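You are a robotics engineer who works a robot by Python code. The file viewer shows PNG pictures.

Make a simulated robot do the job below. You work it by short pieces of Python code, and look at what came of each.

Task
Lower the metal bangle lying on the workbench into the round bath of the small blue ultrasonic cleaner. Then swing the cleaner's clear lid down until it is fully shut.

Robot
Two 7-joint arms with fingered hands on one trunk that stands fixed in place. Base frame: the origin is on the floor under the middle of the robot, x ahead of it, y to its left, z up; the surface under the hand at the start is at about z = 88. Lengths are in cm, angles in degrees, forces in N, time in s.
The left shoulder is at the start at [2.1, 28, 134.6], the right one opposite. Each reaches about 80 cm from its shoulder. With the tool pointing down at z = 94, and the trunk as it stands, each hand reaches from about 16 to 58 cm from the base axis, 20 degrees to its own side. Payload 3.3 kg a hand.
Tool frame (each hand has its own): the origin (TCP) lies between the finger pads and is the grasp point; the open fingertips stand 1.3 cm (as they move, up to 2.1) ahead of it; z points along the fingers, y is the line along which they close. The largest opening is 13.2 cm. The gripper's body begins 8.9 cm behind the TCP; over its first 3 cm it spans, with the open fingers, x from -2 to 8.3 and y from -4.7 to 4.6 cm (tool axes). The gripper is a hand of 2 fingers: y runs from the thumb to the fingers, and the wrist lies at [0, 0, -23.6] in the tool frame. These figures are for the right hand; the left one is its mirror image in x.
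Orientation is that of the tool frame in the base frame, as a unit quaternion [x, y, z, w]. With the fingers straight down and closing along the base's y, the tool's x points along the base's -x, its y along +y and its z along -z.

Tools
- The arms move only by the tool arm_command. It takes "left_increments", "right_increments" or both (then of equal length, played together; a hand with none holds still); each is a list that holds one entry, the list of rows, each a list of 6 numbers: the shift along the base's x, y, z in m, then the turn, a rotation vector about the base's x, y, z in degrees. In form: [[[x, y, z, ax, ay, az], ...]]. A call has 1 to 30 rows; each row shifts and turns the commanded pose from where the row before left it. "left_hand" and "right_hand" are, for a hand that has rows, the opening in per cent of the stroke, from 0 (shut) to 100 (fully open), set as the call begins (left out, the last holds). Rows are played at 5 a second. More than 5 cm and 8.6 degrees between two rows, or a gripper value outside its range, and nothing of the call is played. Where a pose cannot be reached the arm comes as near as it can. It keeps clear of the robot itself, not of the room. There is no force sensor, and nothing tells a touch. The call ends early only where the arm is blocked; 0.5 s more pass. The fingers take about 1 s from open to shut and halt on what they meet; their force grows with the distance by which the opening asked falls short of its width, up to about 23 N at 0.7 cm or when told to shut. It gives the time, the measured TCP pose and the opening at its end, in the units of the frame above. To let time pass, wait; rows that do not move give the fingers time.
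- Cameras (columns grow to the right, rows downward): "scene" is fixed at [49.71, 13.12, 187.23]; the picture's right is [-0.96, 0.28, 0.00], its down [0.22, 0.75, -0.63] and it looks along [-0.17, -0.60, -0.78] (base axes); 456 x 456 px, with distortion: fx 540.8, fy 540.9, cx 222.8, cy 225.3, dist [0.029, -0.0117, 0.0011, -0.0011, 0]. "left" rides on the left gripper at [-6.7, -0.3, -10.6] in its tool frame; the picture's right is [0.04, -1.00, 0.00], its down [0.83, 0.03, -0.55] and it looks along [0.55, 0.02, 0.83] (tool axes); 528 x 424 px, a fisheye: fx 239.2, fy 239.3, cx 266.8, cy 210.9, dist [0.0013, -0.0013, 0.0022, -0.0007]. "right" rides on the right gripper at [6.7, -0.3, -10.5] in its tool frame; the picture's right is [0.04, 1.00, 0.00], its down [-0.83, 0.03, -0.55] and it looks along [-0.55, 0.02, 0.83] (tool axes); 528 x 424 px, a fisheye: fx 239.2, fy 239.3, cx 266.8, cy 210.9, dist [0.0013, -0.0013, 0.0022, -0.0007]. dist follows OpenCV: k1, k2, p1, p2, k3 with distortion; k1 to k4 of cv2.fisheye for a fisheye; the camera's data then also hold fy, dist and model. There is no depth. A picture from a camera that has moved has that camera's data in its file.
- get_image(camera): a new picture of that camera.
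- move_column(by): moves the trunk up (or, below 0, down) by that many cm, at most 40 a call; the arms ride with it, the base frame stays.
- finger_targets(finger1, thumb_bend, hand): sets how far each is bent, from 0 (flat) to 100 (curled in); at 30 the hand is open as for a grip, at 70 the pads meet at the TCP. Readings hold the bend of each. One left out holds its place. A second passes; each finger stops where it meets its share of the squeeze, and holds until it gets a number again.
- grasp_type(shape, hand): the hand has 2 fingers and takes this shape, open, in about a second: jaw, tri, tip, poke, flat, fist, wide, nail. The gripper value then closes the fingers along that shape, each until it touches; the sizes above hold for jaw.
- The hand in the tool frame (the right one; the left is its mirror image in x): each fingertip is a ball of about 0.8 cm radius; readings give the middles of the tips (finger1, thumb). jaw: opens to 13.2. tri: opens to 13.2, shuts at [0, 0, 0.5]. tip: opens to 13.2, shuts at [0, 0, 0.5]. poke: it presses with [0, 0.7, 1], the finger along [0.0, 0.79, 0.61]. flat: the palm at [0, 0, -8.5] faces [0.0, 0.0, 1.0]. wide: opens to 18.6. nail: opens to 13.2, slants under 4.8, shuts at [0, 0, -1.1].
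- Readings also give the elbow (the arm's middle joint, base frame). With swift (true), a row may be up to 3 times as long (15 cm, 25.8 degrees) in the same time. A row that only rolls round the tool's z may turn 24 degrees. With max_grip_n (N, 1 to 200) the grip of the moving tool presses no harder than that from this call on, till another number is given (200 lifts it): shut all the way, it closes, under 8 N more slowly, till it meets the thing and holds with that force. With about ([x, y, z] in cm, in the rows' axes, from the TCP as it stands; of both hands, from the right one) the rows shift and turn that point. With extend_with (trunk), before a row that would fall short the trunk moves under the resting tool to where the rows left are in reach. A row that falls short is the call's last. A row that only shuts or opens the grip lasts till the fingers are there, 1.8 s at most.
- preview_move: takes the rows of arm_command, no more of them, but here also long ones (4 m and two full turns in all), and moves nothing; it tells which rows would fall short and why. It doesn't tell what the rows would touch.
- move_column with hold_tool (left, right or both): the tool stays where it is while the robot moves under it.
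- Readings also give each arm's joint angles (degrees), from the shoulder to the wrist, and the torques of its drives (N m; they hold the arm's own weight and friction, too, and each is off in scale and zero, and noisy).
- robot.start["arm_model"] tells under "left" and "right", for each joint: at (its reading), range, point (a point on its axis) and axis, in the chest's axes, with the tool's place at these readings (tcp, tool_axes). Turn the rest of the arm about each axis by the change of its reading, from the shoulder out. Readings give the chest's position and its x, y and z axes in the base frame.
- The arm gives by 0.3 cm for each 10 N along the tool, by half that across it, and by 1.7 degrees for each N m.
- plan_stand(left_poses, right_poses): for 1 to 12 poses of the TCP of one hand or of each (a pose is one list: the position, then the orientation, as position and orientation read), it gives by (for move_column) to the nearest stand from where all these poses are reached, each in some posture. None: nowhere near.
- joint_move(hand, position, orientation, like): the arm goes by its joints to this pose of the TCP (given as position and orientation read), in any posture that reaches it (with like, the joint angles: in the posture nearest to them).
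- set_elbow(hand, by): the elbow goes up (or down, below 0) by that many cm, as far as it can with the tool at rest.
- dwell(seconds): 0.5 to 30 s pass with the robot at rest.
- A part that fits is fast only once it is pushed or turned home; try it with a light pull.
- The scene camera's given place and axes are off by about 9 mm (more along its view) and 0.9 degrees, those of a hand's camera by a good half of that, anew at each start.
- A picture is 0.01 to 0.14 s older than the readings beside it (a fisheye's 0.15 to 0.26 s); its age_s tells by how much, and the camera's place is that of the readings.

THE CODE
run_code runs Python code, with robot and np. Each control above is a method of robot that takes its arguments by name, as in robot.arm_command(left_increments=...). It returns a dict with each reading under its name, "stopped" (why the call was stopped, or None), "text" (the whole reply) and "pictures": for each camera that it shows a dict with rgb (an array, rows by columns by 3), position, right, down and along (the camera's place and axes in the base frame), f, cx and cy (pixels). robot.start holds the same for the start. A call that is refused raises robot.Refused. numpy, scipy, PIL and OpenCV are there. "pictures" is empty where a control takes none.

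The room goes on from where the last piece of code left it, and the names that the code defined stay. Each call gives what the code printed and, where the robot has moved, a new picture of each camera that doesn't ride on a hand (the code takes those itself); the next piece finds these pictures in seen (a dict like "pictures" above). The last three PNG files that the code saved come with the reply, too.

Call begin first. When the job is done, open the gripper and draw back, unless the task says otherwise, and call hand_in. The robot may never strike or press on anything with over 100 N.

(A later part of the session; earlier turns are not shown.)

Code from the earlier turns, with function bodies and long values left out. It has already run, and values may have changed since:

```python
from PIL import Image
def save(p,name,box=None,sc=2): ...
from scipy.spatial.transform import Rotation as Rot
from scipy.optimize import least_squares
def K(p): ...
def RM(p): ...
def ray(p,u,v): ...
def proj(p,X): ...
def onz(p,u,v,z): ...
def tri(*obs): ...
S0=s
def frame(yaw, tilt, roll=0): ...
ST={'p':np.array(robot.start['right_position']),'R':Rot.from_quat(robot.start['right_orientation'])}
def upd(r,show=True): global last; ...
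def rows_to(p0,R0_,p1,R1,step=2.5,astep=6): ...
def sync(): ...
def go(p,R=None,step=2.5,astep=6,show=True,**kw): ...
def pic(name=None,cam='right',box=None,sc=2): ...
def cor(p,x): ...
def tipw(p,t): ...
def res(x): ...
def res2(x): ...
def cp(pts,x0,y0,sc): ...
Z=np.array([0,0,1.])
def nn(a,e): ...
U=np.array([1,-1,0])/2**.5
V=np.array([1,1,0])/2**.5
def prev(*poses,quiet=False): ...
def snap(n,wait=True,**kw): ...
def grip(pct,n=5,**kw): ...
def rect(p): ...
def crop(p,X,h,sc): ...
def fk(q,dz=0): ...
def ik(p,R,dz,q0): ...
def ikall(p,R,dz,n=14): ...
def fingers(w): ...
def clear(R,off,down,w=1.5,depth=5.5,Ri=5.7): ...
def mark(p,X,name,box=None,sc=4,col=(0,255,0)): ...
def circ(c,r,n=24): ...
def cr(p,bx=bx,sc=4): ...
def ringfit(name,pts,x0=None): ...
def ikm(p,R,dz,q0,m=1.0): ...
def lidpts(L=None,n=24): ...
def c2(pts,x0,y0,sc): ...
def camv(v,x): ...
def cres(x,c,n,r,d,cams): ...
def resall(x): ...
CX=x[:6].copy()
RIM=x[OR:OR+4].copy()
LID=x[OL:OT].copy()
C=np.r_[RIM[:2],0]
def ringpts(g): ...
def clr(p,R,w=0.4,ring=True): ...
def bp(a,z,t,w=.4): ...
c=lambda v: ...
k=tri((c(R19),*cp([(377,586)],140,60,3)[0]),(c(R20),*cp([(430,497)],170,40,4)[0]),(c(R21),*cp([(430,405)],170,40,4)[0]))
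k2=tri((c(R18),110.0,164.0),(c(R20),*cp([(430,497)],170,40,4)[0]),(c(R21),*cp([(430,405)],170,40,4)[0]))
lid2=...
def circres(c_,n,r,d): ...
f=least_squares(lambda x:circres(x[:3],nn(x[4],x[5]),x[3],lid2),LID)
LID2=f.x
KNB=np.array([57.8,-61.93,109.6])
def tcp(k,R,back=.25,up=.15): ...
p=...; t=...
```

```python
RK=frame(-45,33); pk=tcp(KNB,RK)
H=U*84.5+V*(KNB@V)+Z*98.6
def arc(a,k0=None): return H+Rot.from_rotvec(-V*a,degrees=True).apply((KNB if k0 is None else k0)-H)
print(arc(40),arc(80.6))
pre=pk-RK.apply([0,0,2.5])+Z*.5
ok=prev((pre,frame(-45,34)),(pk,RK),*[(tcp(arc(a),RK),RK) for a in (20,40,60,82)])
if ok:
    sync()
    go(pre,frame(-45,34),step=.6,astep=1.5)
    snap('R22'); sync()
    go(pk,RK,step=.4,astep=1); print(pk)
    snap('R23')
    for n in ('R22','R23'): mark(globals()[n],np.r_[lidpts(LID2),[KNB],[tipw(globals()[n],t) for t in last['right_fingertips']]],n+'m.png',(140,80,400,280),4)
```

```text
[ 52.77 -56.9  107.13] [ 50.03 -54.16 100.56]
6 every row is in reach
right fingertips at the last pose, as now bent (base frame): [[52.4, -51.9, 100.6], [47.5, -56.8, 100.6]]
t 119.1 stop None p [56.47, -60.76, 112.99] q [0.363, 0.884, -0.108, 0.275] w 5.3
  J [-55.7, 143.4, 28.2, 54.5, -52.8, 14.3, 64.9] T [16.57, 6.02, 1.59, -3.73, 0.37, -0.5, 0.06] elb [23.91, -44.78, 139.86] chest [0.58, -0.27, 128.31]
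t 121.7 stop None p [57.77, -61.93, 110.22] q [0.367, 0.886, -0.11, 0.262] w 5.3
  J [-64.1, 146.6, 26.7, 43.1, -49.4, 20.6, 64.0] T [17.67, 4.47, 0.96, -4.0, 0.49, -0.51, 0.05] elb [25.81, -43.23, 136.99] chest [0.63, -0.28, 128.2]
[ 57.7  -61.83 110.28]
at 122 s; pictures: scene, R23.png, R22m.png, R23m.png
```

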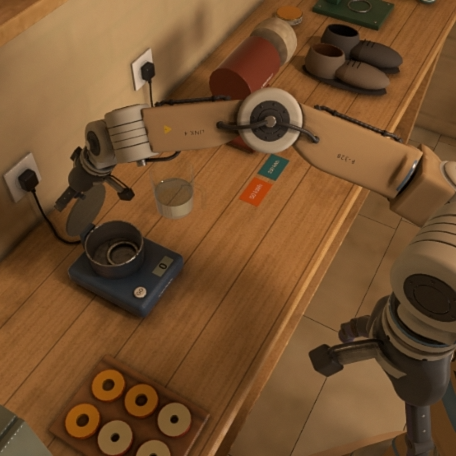

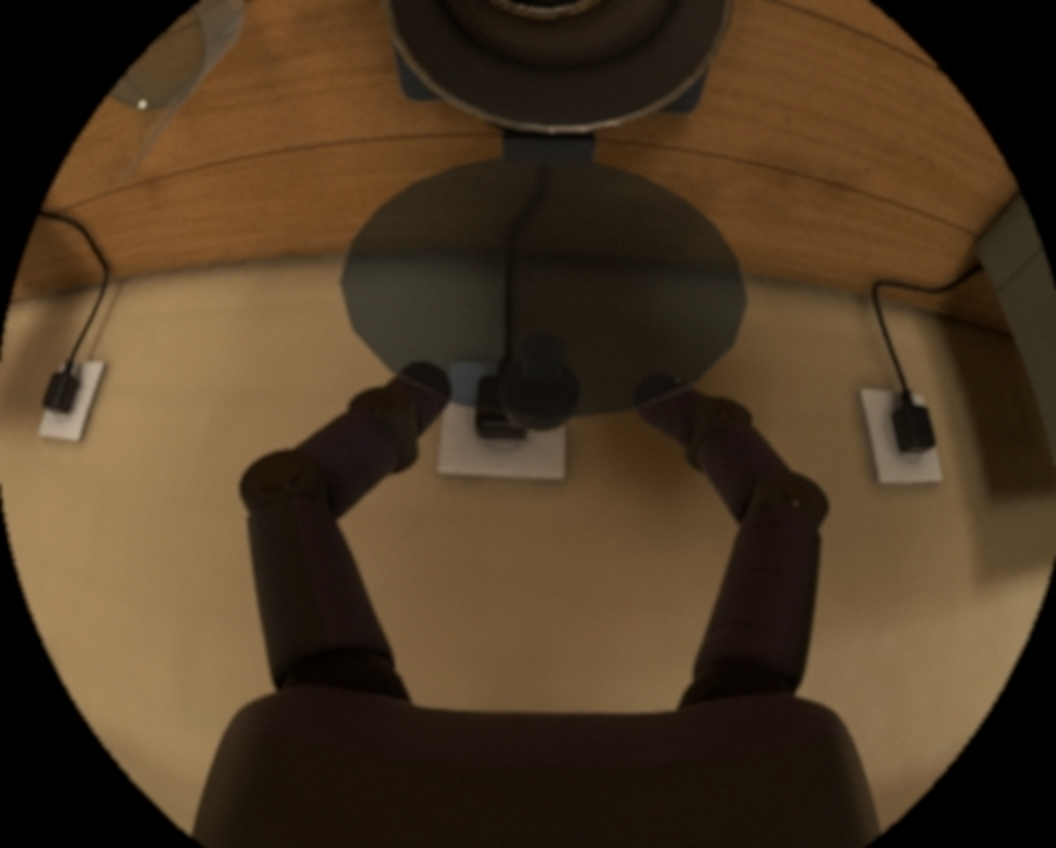

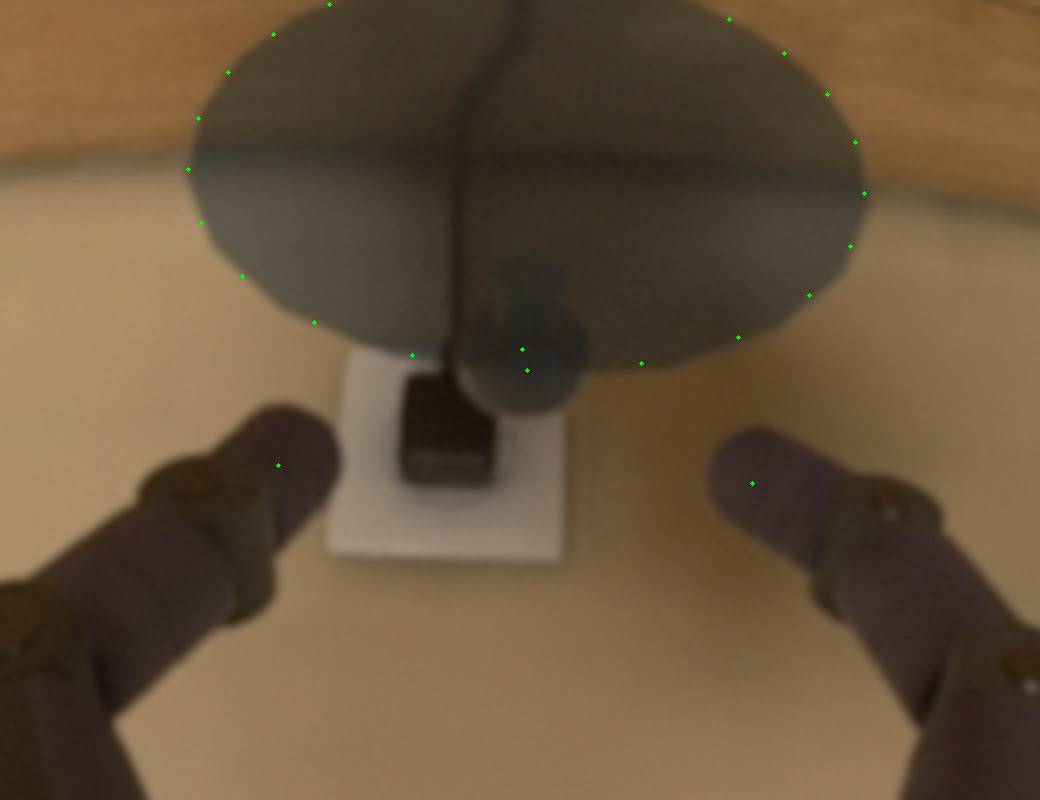

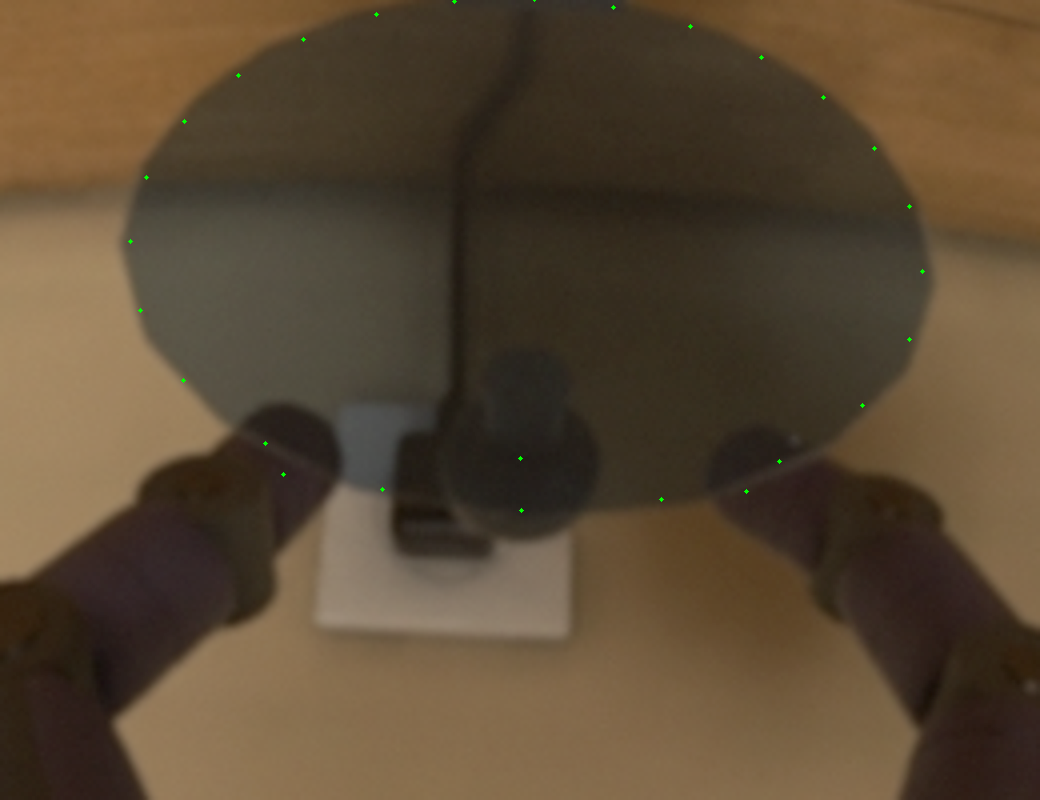

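```python
grip(0,n=12,max_grip_n=4)
snap('R24'); sync()
k0=tipw(R24,np.mean(last['right_fingertips'],0)); print(k0)
p0=ST['p'].copy(); RK=ST['R']
def swing(a0,a1,da=2.0,**kw):
    n=int(np.ceil(abs(a1-a0)/da)); A=np.linspace(a0,a1,n+1); P=np.array([arc(a) for a in A])
    rows=[list(d/100)+[0,0,0] for d in np.diff(P,axis=0)]
    r=upd(robot.arm_command(right_increments=[rows],**kw)); ST['p']=ST['p']+P[-1]-P[0]; print('aim',ST['p'],r['right_fingertips'])
def lidat(a): return H+Rot.from_rotvec(-V*a,degrees=True).apply(lidpts(LID2)-H)
swing(0,15)
snap('R25')
mark(R25,np.r_[lidat(15),circ(RIM[:3],RIM[3]),[arc(15)]],'m.png',(140,0,400,280),3)
```

```text
w 1.52 [[0.06, 1.51, 0.53], [-0.02, -1.52, 0.49]] [66.0, 66.0] None
[ 57.91 -62.17 109.77]
t 129.0 stop None p [55.8, -59.9, 109.93] q [0.367, 0.886, -0.111, 0.262] w 1.52
  J [-58.4, 141.0, 32.8, 58.5, -54.5, 8.9, 65.9] T [16.43, 6.96, 2.4, -3.69, 0.73, -0.18, 0.06] elb [23.58, -45.24, 138.33] chest [0.58, -0.31, 128.25]
aim [ 55.71 -59.96 109.88] [[0.03, 1.36, 0.5], [-0.02, -1.52, 0.49]]
at 130 s; pictures: scene, R24.png, R25.png, m.png
```

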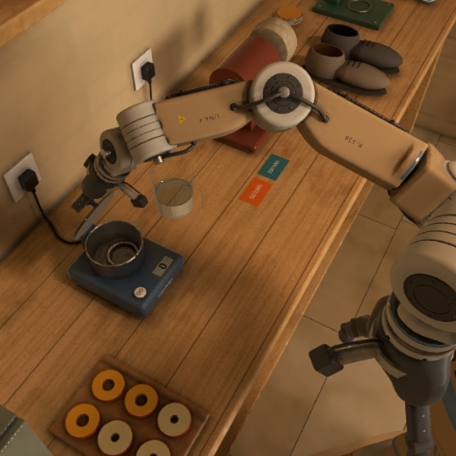

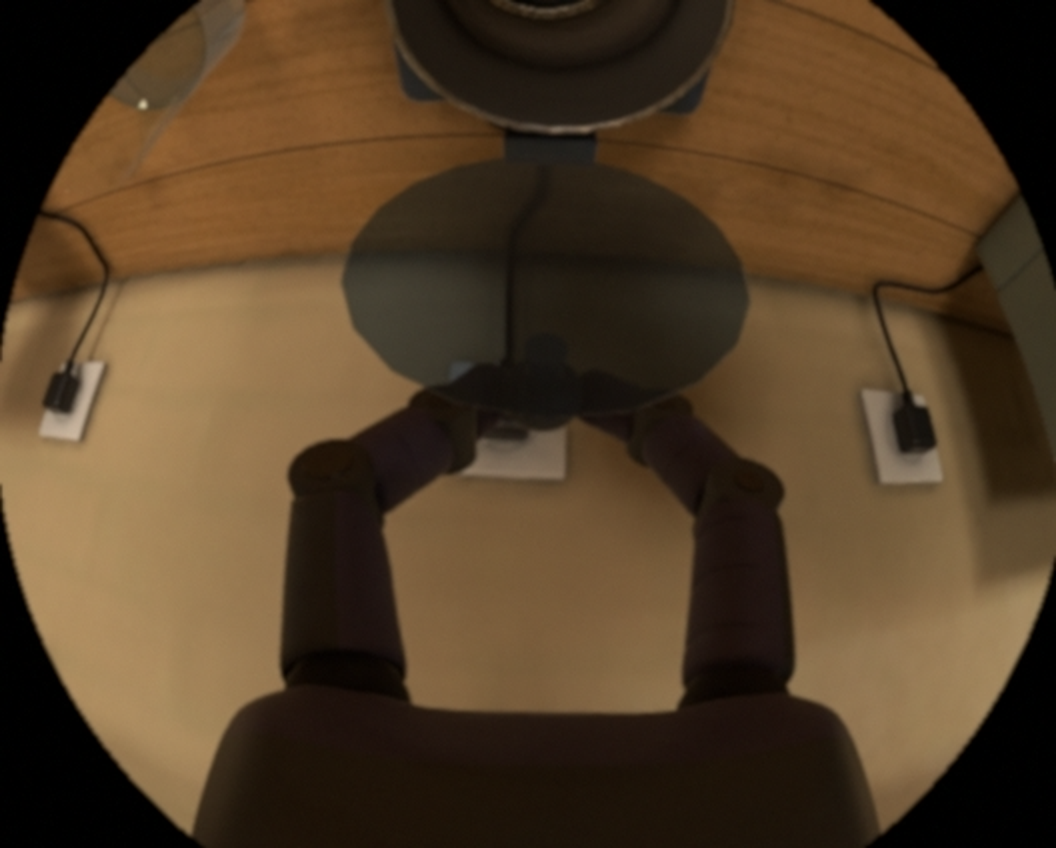

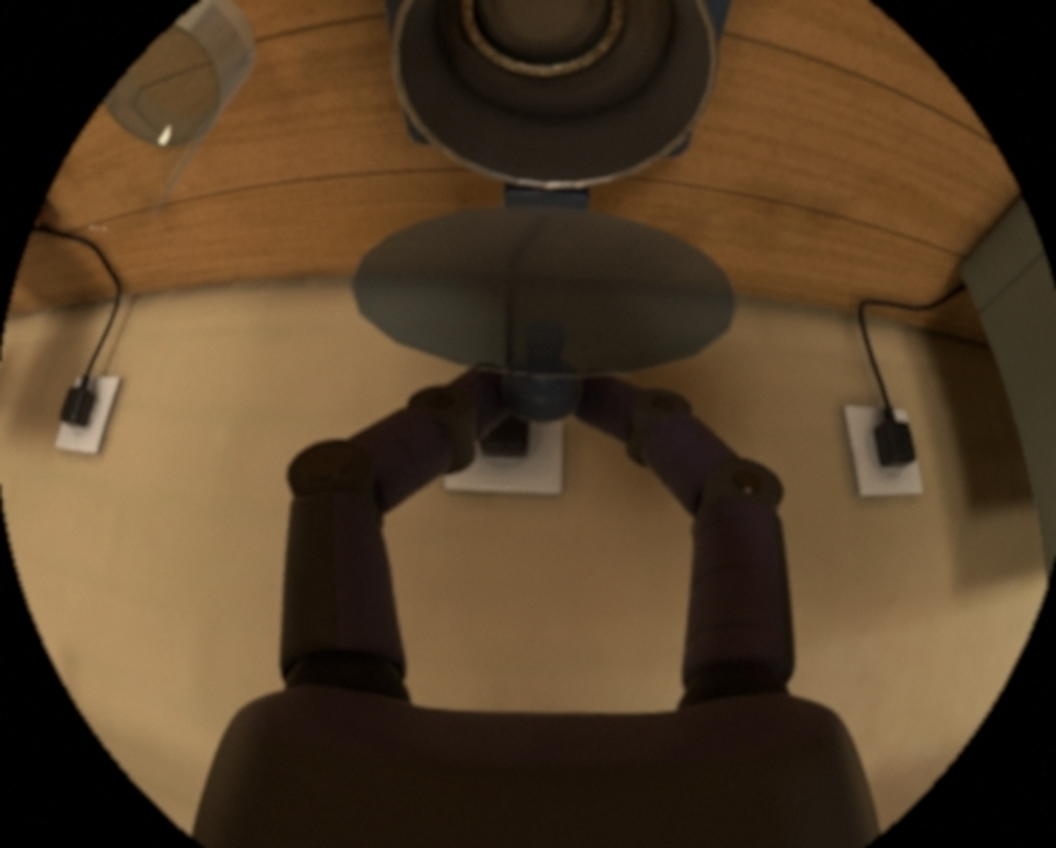

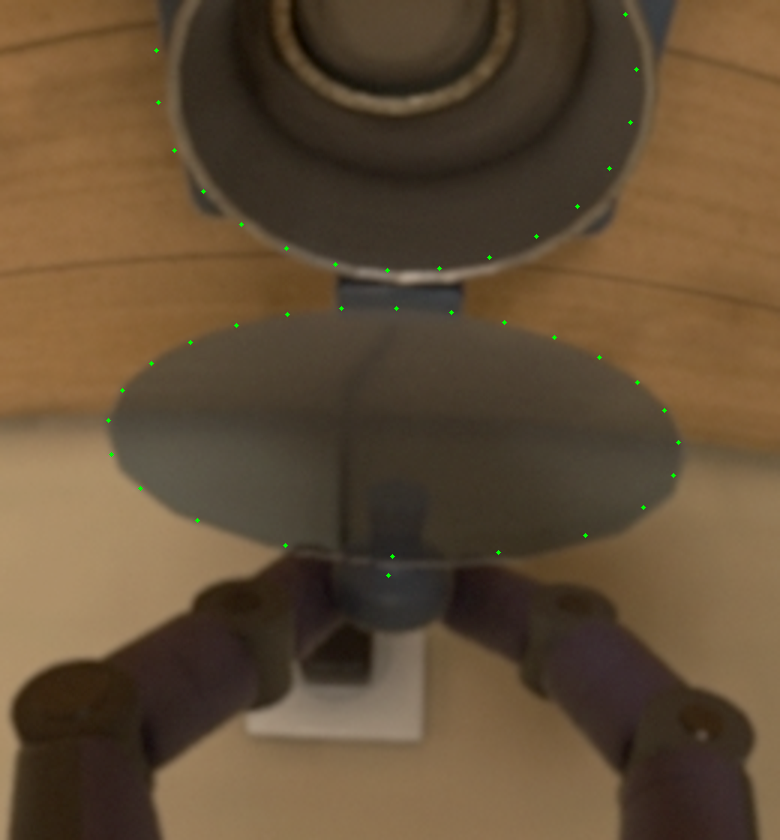

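```python
ims=[]
go(ST['p']-Z*.15,step=.2)
for a0,a1 in ((15,35),(35,55)):
    swing(a0,a1); snap('t')
    mark(t,np.r_[lidat(a1),circ(RIM[:3],RIM[3]),[arc(a1)]],'m.png',(160,20,390,260),3); ims.append(np.array(Image.open('m.png')))
save(np.hstack(ims),'m.png',None,1)
```

```text
t 130.1 stop None p [55.8, -59.91, 109.89] q [0.367, 0.885, -0.111, 0.263] w 1.54
  J [-58.5, 141.0, 32.8, 58.4, -54.5, 9.0, 65.9] T [15.35, 6.13, 2.13, -2.87, 0.77, -0.26, 0.09] elb [23.18, -45.04, 138.44] chest [0.58, -0.3, 128.25]
t 132.5 stop None p [53.14, -57.44, 108.16] q [0.367, 0.885, -0.111, 0.263] w 1.43
  J [-54.6, 136.3, 34.0, 73.9, -56.4, 0.1, 72.5] T [14.8, 7.69, 2.53, -3.44, 0.21, -0.41, 0.07] elb [21.86, -47.07, 139.37] chest [0.61, -0.29, 128.25]
aim [ 53.25 -57.5  108.16] [[0.03, 1.36, 0.5], [0.0, -1.47, 0.41]]
t 135.6 stop None p [51.29, -55.37, 105.73] q [0.368, 0.885, -0.111, 0.262] w 0.99
  J [-54.7, 134.1, 34.4, 83.6, -56.7, -6.2, 78.6] T [14.04, 6.84, 2.67, -3.04, 0.32, -0.39, -0.03] elb [21.12, -47.98, 138.69] chest [0.58, -0.27, 128.25]
aim [ 51.31 -55.56 105.5 ] [[-0.03, 1.0, 0.4], [0.0, -1.11, 0.4]]
at 136 s; pictures: scene, t.png, m.png
```

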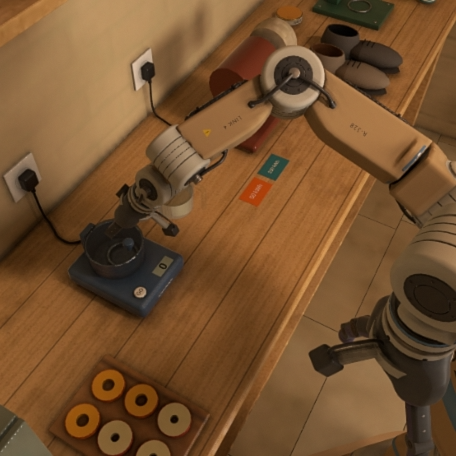

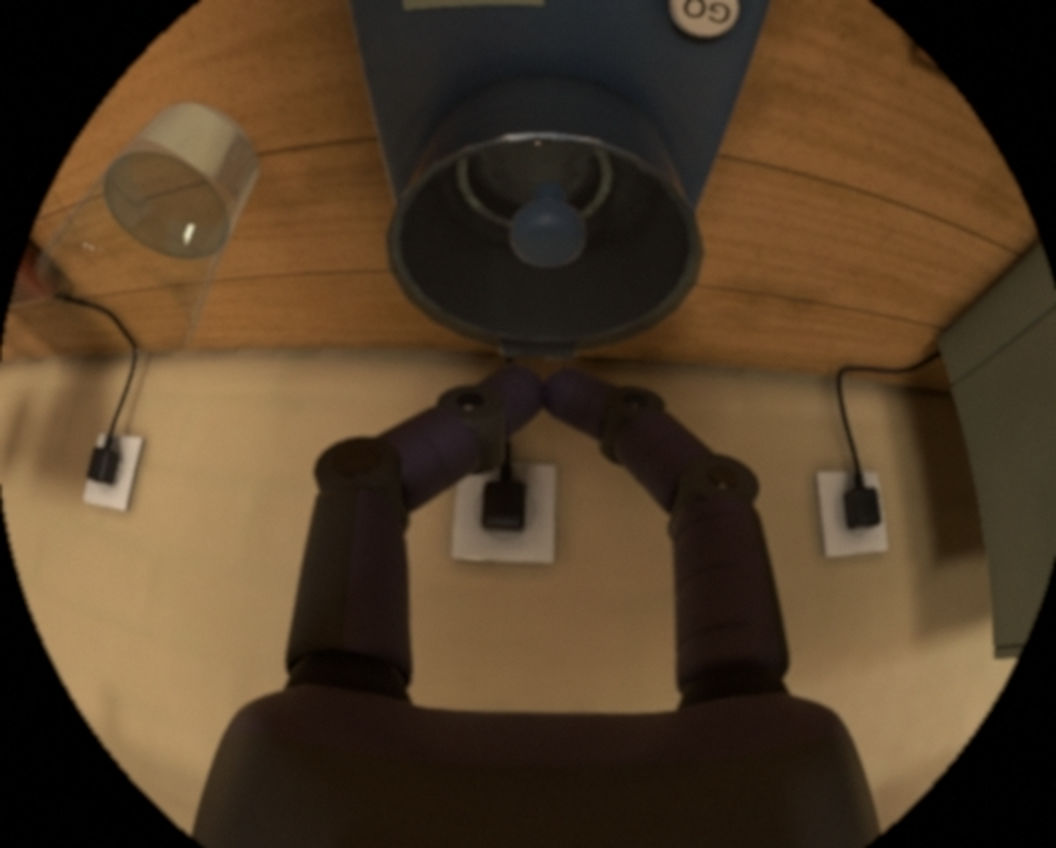

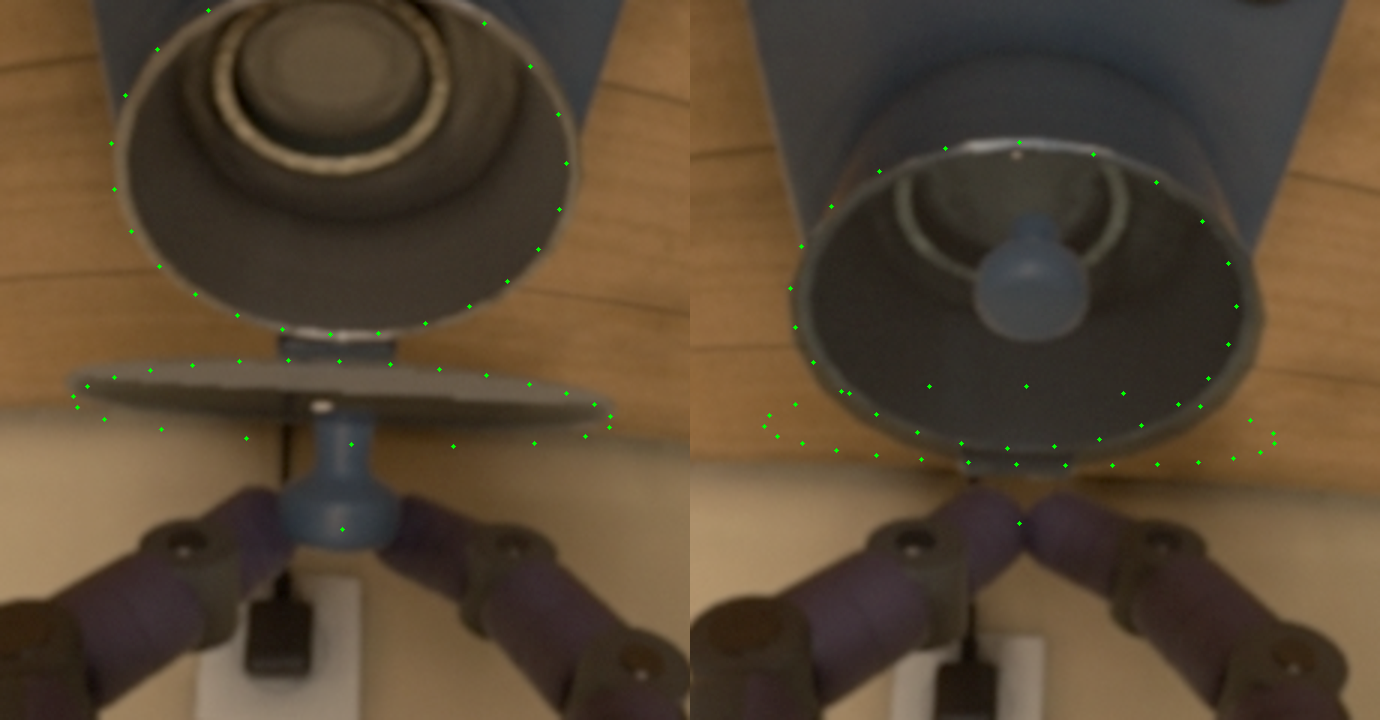

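```python
R26=t; sync()
grip(60)
p=C-U*8+Z*106
if prev((p,frame(-45,40))): go(p,frame(-45,40),step=1,astep=3)
snap('R27')
p=C-U*9.5+Z*101
if prev((p,frame(-45,60))): go(p,frame(-45,60),step=1,astep=3)
snap('R28')
ims=[]
for n in ('R27','R28'):
    P=globals()[n]; u,v=proj(c(P),np.r_[RIM[:3]])[0]; bx=(int(u)-75,int(v)-55,int(u)+75,int(v)+45); print(bx)
    ims.append(cr(P,bx,7))
save(np.vstack(ims),'m.png',None,1)
```

```text
w 7.79 [[0.0, 4.65, 0.53], [-0.05, -4.76, 0.47]] [46.0, 47.0] None
1 every row is in reach
right fingertips at the last pose, as now bent (base frame): [[50.4, -48.4, 105.4], [43.7, -55.1, 105.4]]
t 140.1 stop None p [46.65, -51.51, 105.81] q [0.359, 0.869, -0.128, 0.315] w 7.79
  J [-49.5, 131.5, 33.6, 108.4, -63.8, -23.1, 96.8] T [12.77, 6.61, 2.89, -2.34, -0.06, -0.45, 0.02] elb [19.52, -48.91, 139.93] chest [0.53, -0.24, 128.34]
1 right hand would fall short: row 1 (row 1: joint 1, 2 at its end (1 is at the shoulder); short by 0.7 cm and 2.0 degrees; another posture of the arm reaches the last pose; with extend_with the robot looks for a place from which the rows are in reach)
right fingertips at the last pose, as now bent (base frame): [[49.4, -47.4, 100.5], [42.7, -54.1, 100.5]]
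(195, 100, 345, 200)
(195, 100, 345, 200)
at 141 s; pictures: scene, R27.png, R28.png, m.png
```

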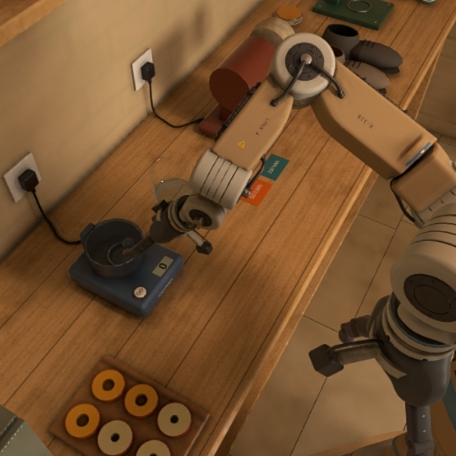

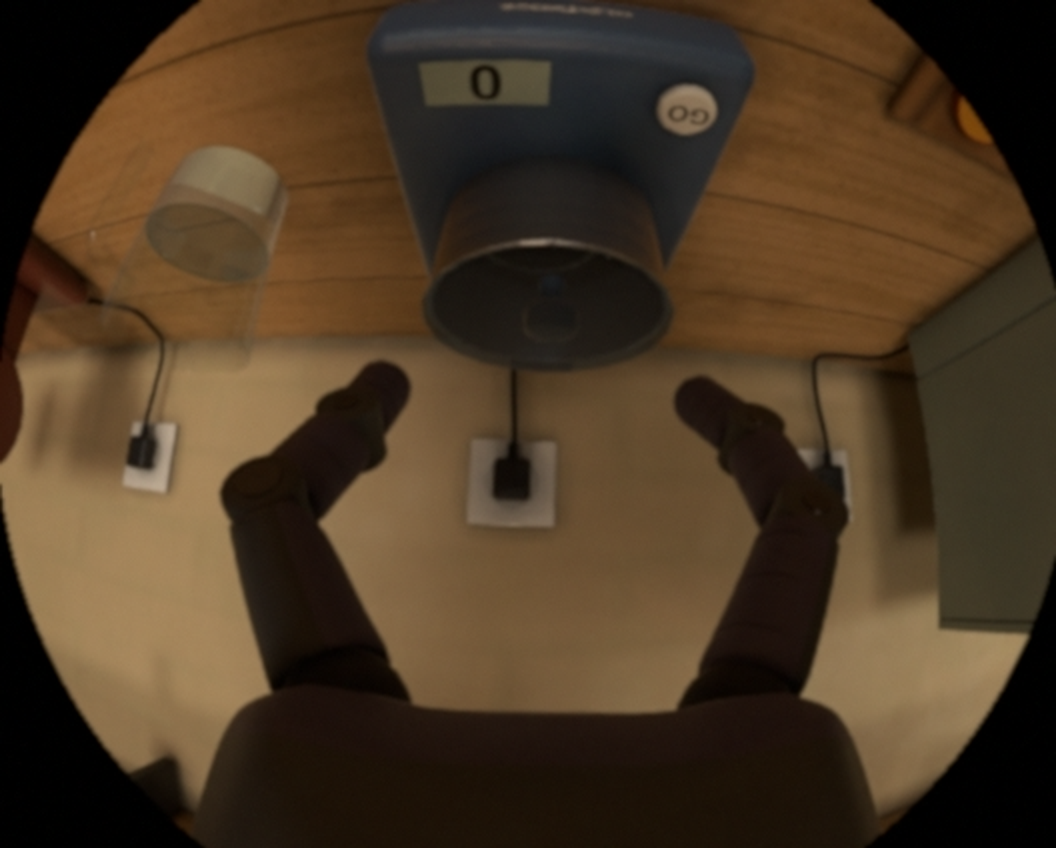

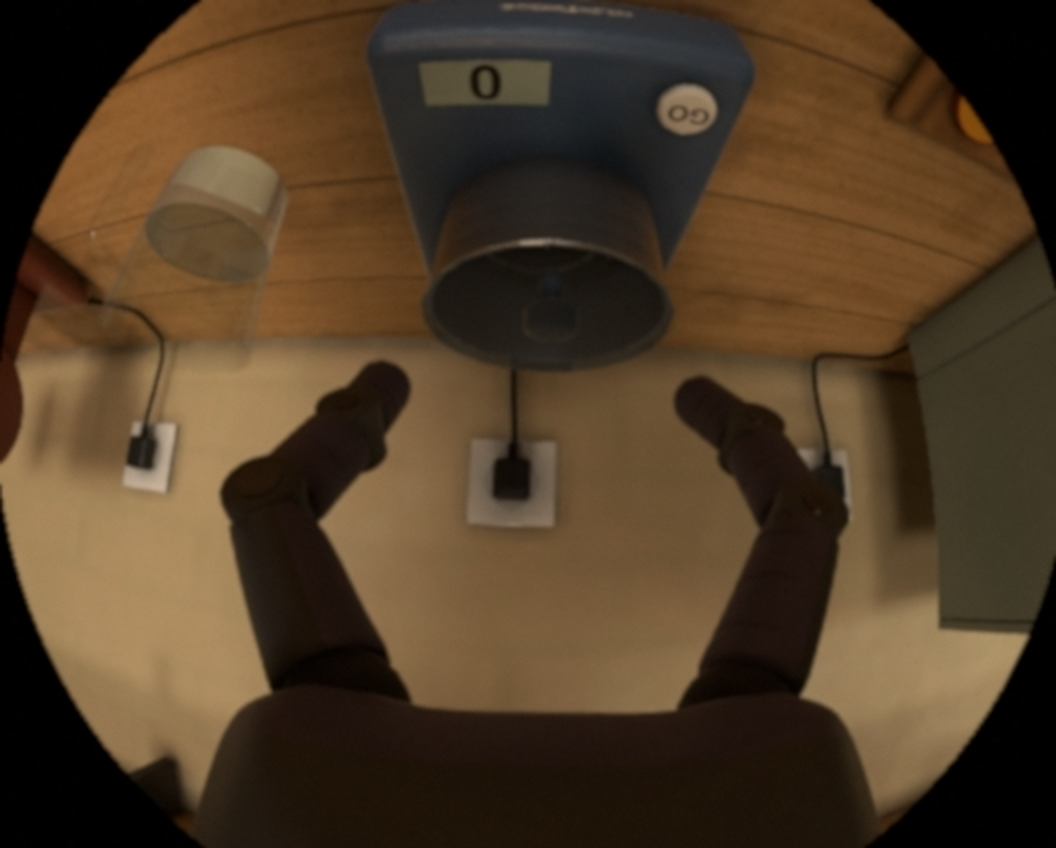

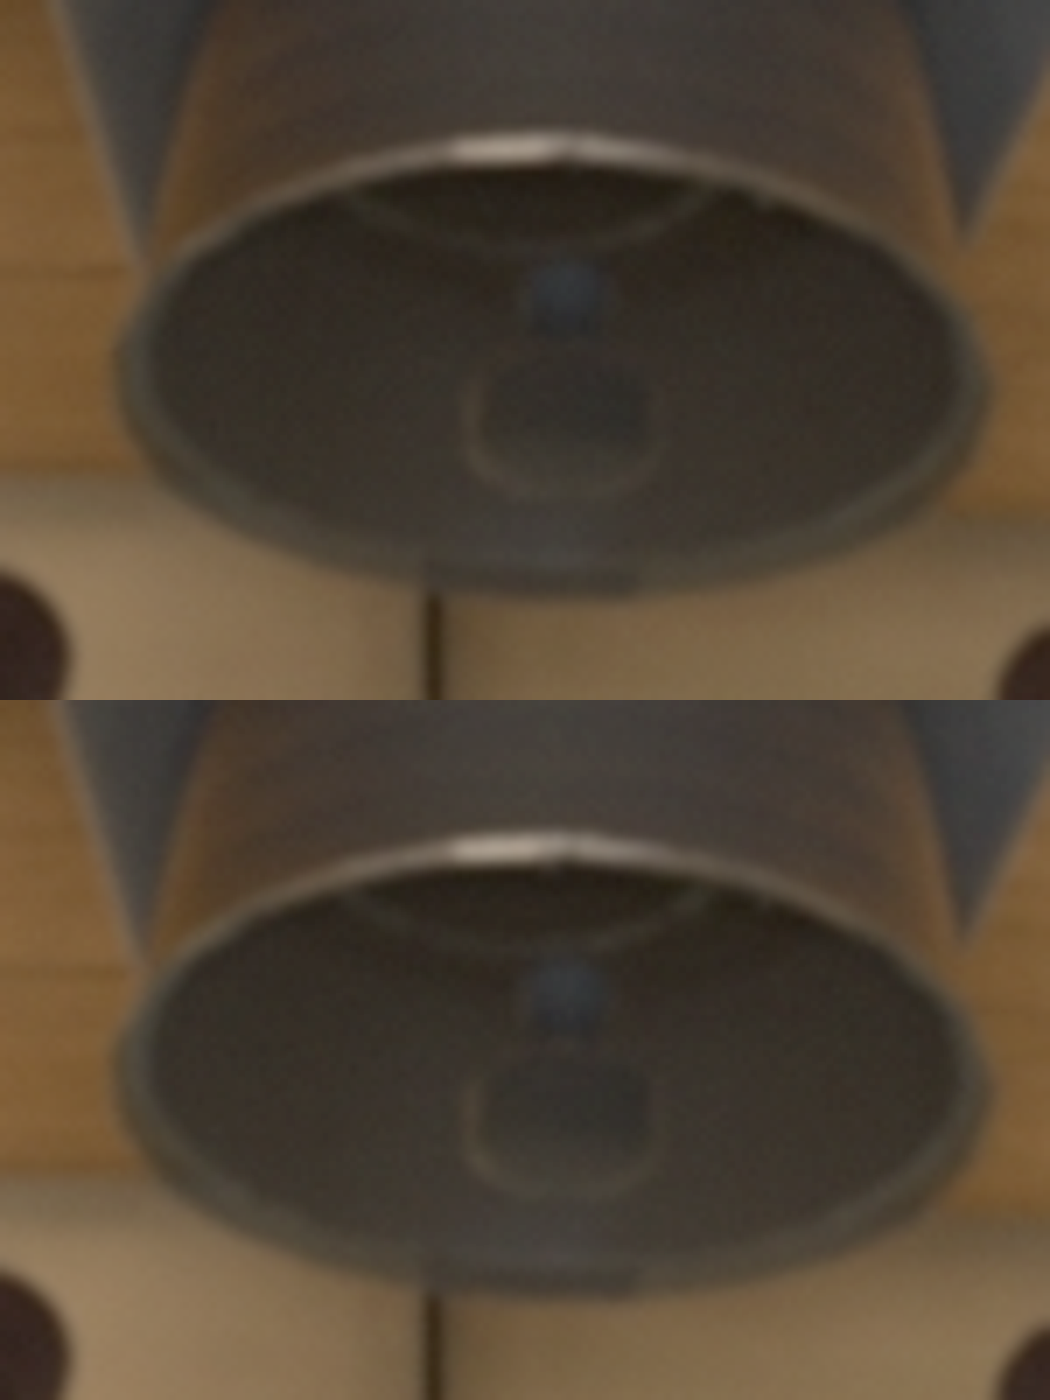

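```python
r=upd(robot.move_column(by=-7,hold_tool='right')); sync()
p=C-U*9.5+Z*100.5
if prev((p,frame(-45,60))): go(p,frame(-45,60),step=1,astep=3)
snap('R28')
P=R28; print(c(P)['position']); u,v=proj(c(P),np.r_[RIM[:3]])[0]; bx=(int(u)-85,int(v)-45,int(u)+85,int(v)+55); print(bx)
save(cr(P,bx,7),'m.png',None,1)
```

```text
t 143.0 stop None p [46.66, -51.46, 105.86] q [0.361, 0.868, -0.129, 0.315] w 7.79
  J [-39.1, 131.0, 37.4, 108.4, -72.4, -14.9, 94.1] T [11.51, 8.73, 3.07, -2.71, 0.08, -0.65, 0.1] elb [17.23, -48.81, 135.81] chest [0.84, -0.2, 121.45]
2 every row is in reach
right fingertips at the last pose, as now bent (base frame): [[49.5, -47.4, 100.1], [42.8, -54.1, 100.1]]
t 144.9 stop None p [45.84, -50.32, 100.32] q [0.331, 0.801, -0.191, 0.461] w 7.79
  J [-56.9, 146.4, 28.3, 122.0, -80.2, -46.4, 136.2] T [12.84, 3.52, 1.33, -1.26, -0.87, -0.57, 0.09] elb [25.06, -43.07, 132.68] chest [0.84, -0.21, 121.53]
[ 36.17 -41.13  99.87]
(182, 134, 352, 234)
at 145 s; pictures: scene, R28.png, m.png
```

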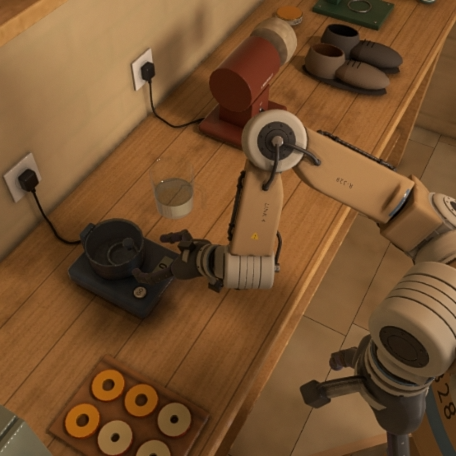

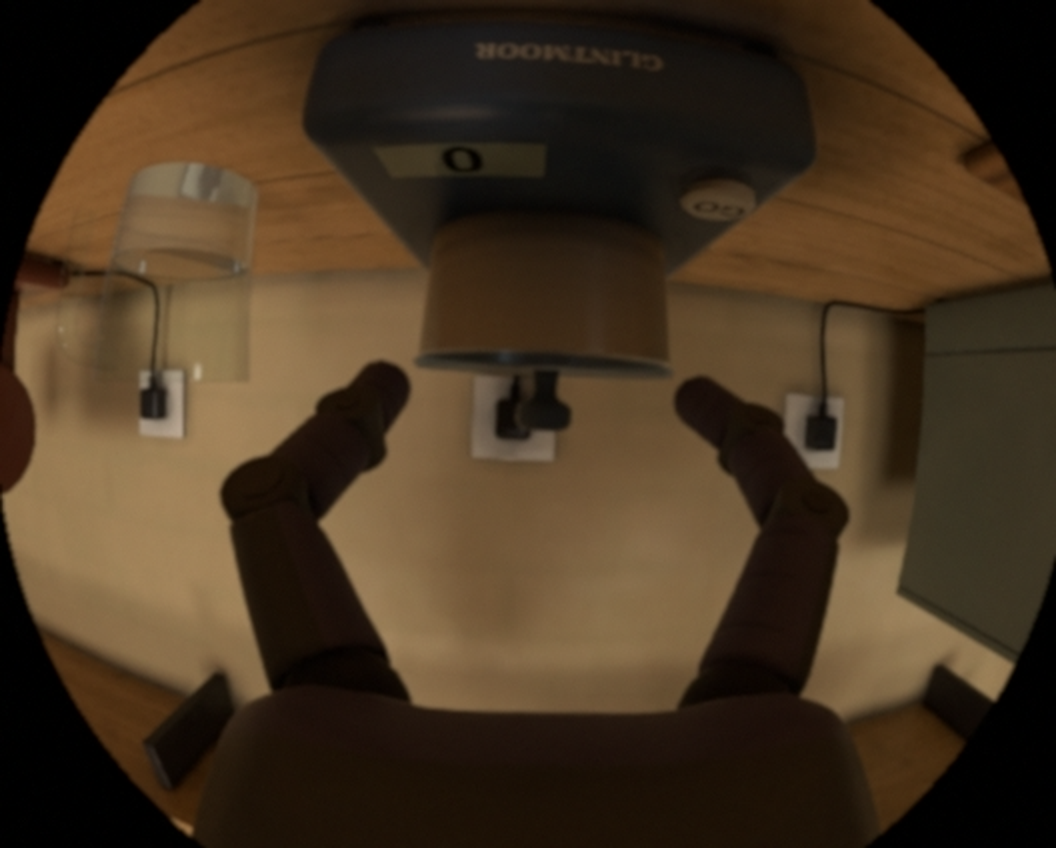

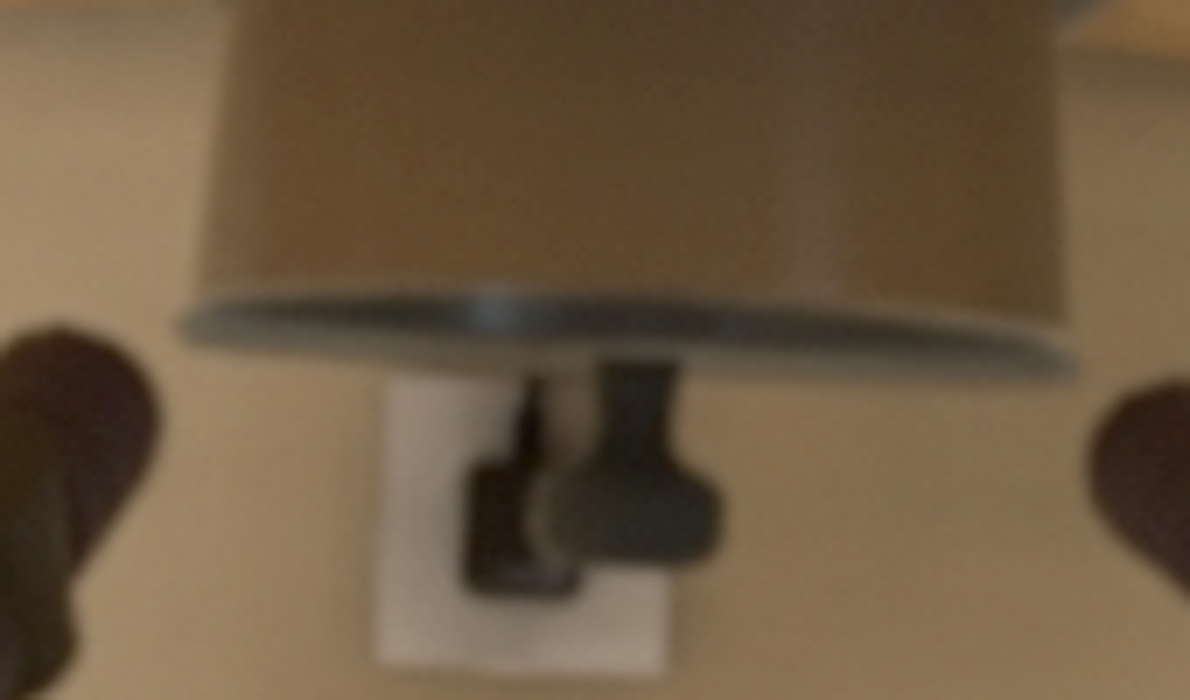

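```python
path=[(C-U*11+Z*108,frame(-45,40)),(np.array([38,-46,114.]),frame(-45,20))]
if prev(*path):
    for p,R in path: go(p,R,step=1.5,astep=4)
grip(100,max_grip_n=200)
snap('R29')
r=upd(robot.move_column(by=13)); sync()
S1=pic(cam='scene')
save(np.hstack([cr(S0,(50,160,270,330),3),cr(S1,(50,160,270,330),3)]),'m.png',None,1)
```

```text
2 every row is in reach
right fingertips at the last pose, as now bent (base frame): [[41.6, -42.9, 113.4], [34.9, -49.6, 113.4]]
t 147.1 stop None p [44.84, -49.02, 107.85] q [0.36, 0.868, -0.133, 0.315] w 7.79
  J [-33.7, 135.0, 36.1, 115.4, -75.1, -11.0, 102.1] T [12.11, 6.71, 2.62, -2.42, -0.08, -0.63, 0.0] elb [16.83, -47.38, 137.82] chest [0.79, -0.24, 121.53]
t 149.5 stop None p [38.06, -46.07, 113.77] q [0.376, 0.91, -0.067, 0.16] w 7.79
  J [-14.6, 138.7, 28.7, 109.5, -75.5, 24.6, 89.9] T [8.85, 8.13, 2.38, -3.72, 0.12, -0.37, 0.02] elb [11.07, -46.19, 142.51] chest [0.66, -0.28, 121.59]
w 13.07 [[-0.02, 7.38, 0.54], [-0.01, -7.57, 0.37]] [30.0, 31.0] None
t 154.0 stop None p [38.15, -45.98, 126.69] q [0.376, 0.91, -0.067, 0.16] w 13.07
  J [-13.8, 143.3, 21.8, 109.4, -67.8, 26.8, 91.5] T [9.87, 9.09, 2.34, -4.07, -0.03, -0.2, 0.01] elb [10.13, -44.75, 157.57] chest [0.38, -0.27, 134.61]
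at 154 s; pictures: scene, R29.png, m.png
```

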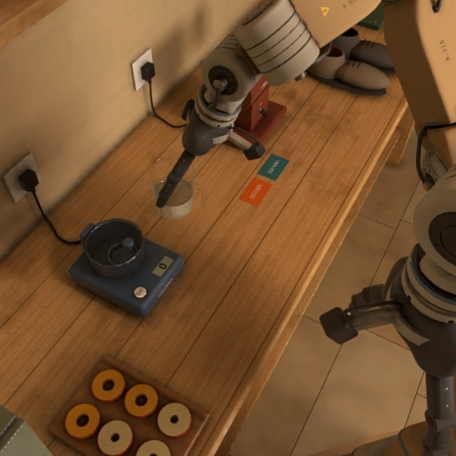

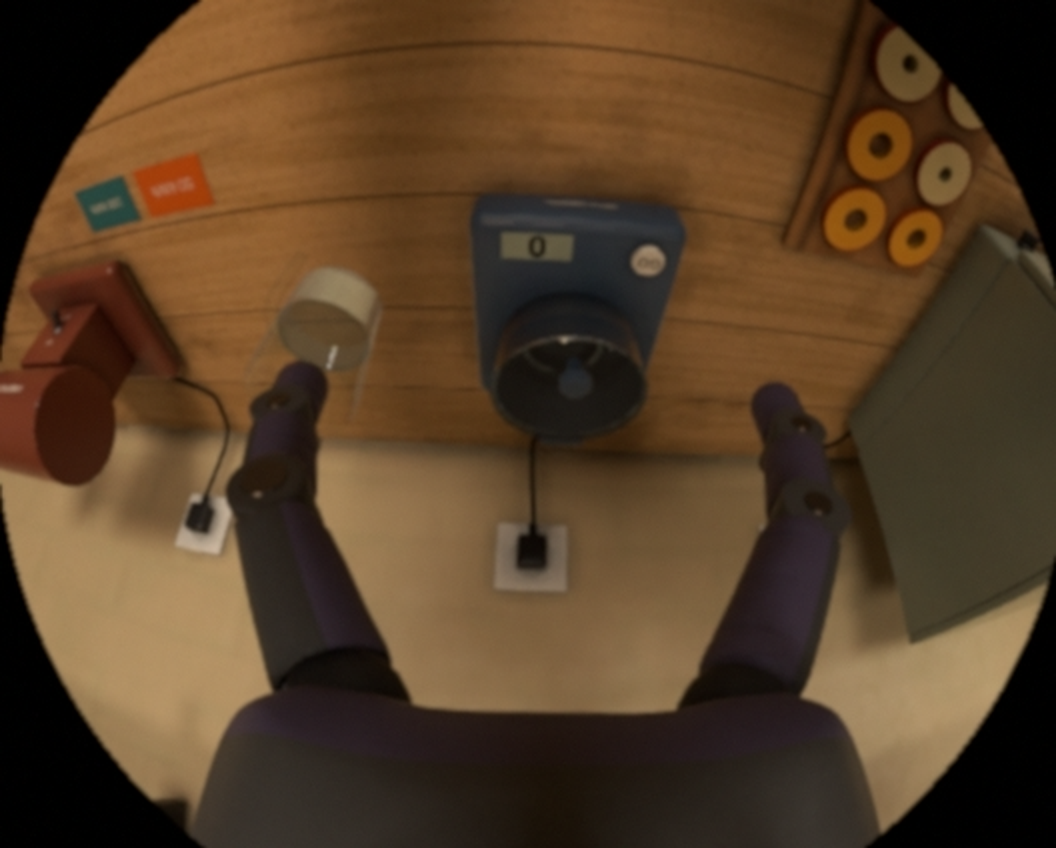

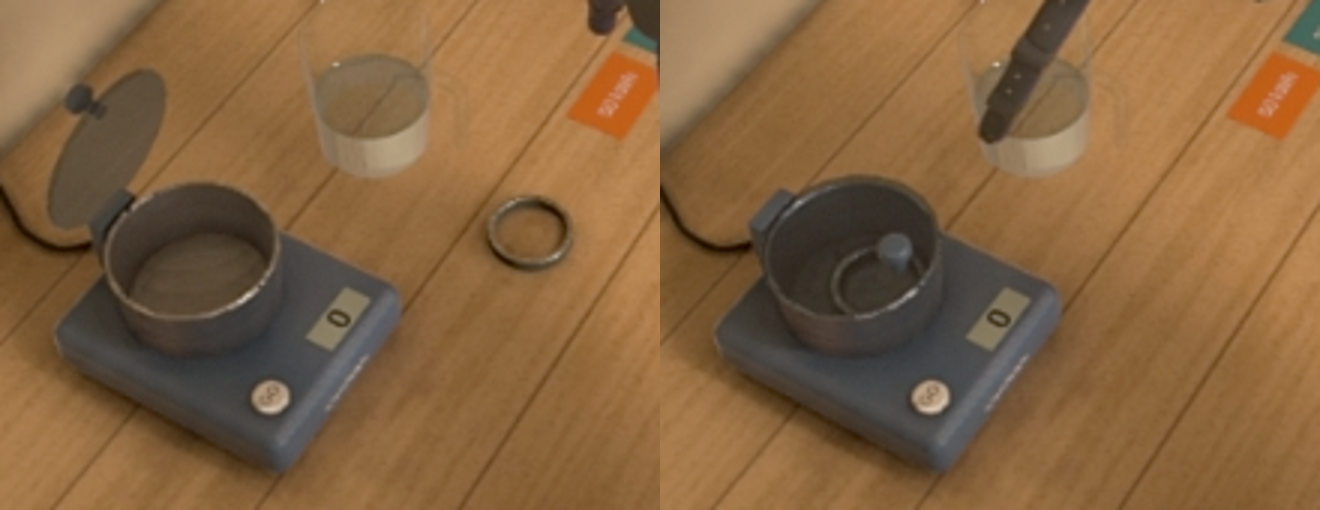

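Request:
hand_in()

```text
Handed in.
```

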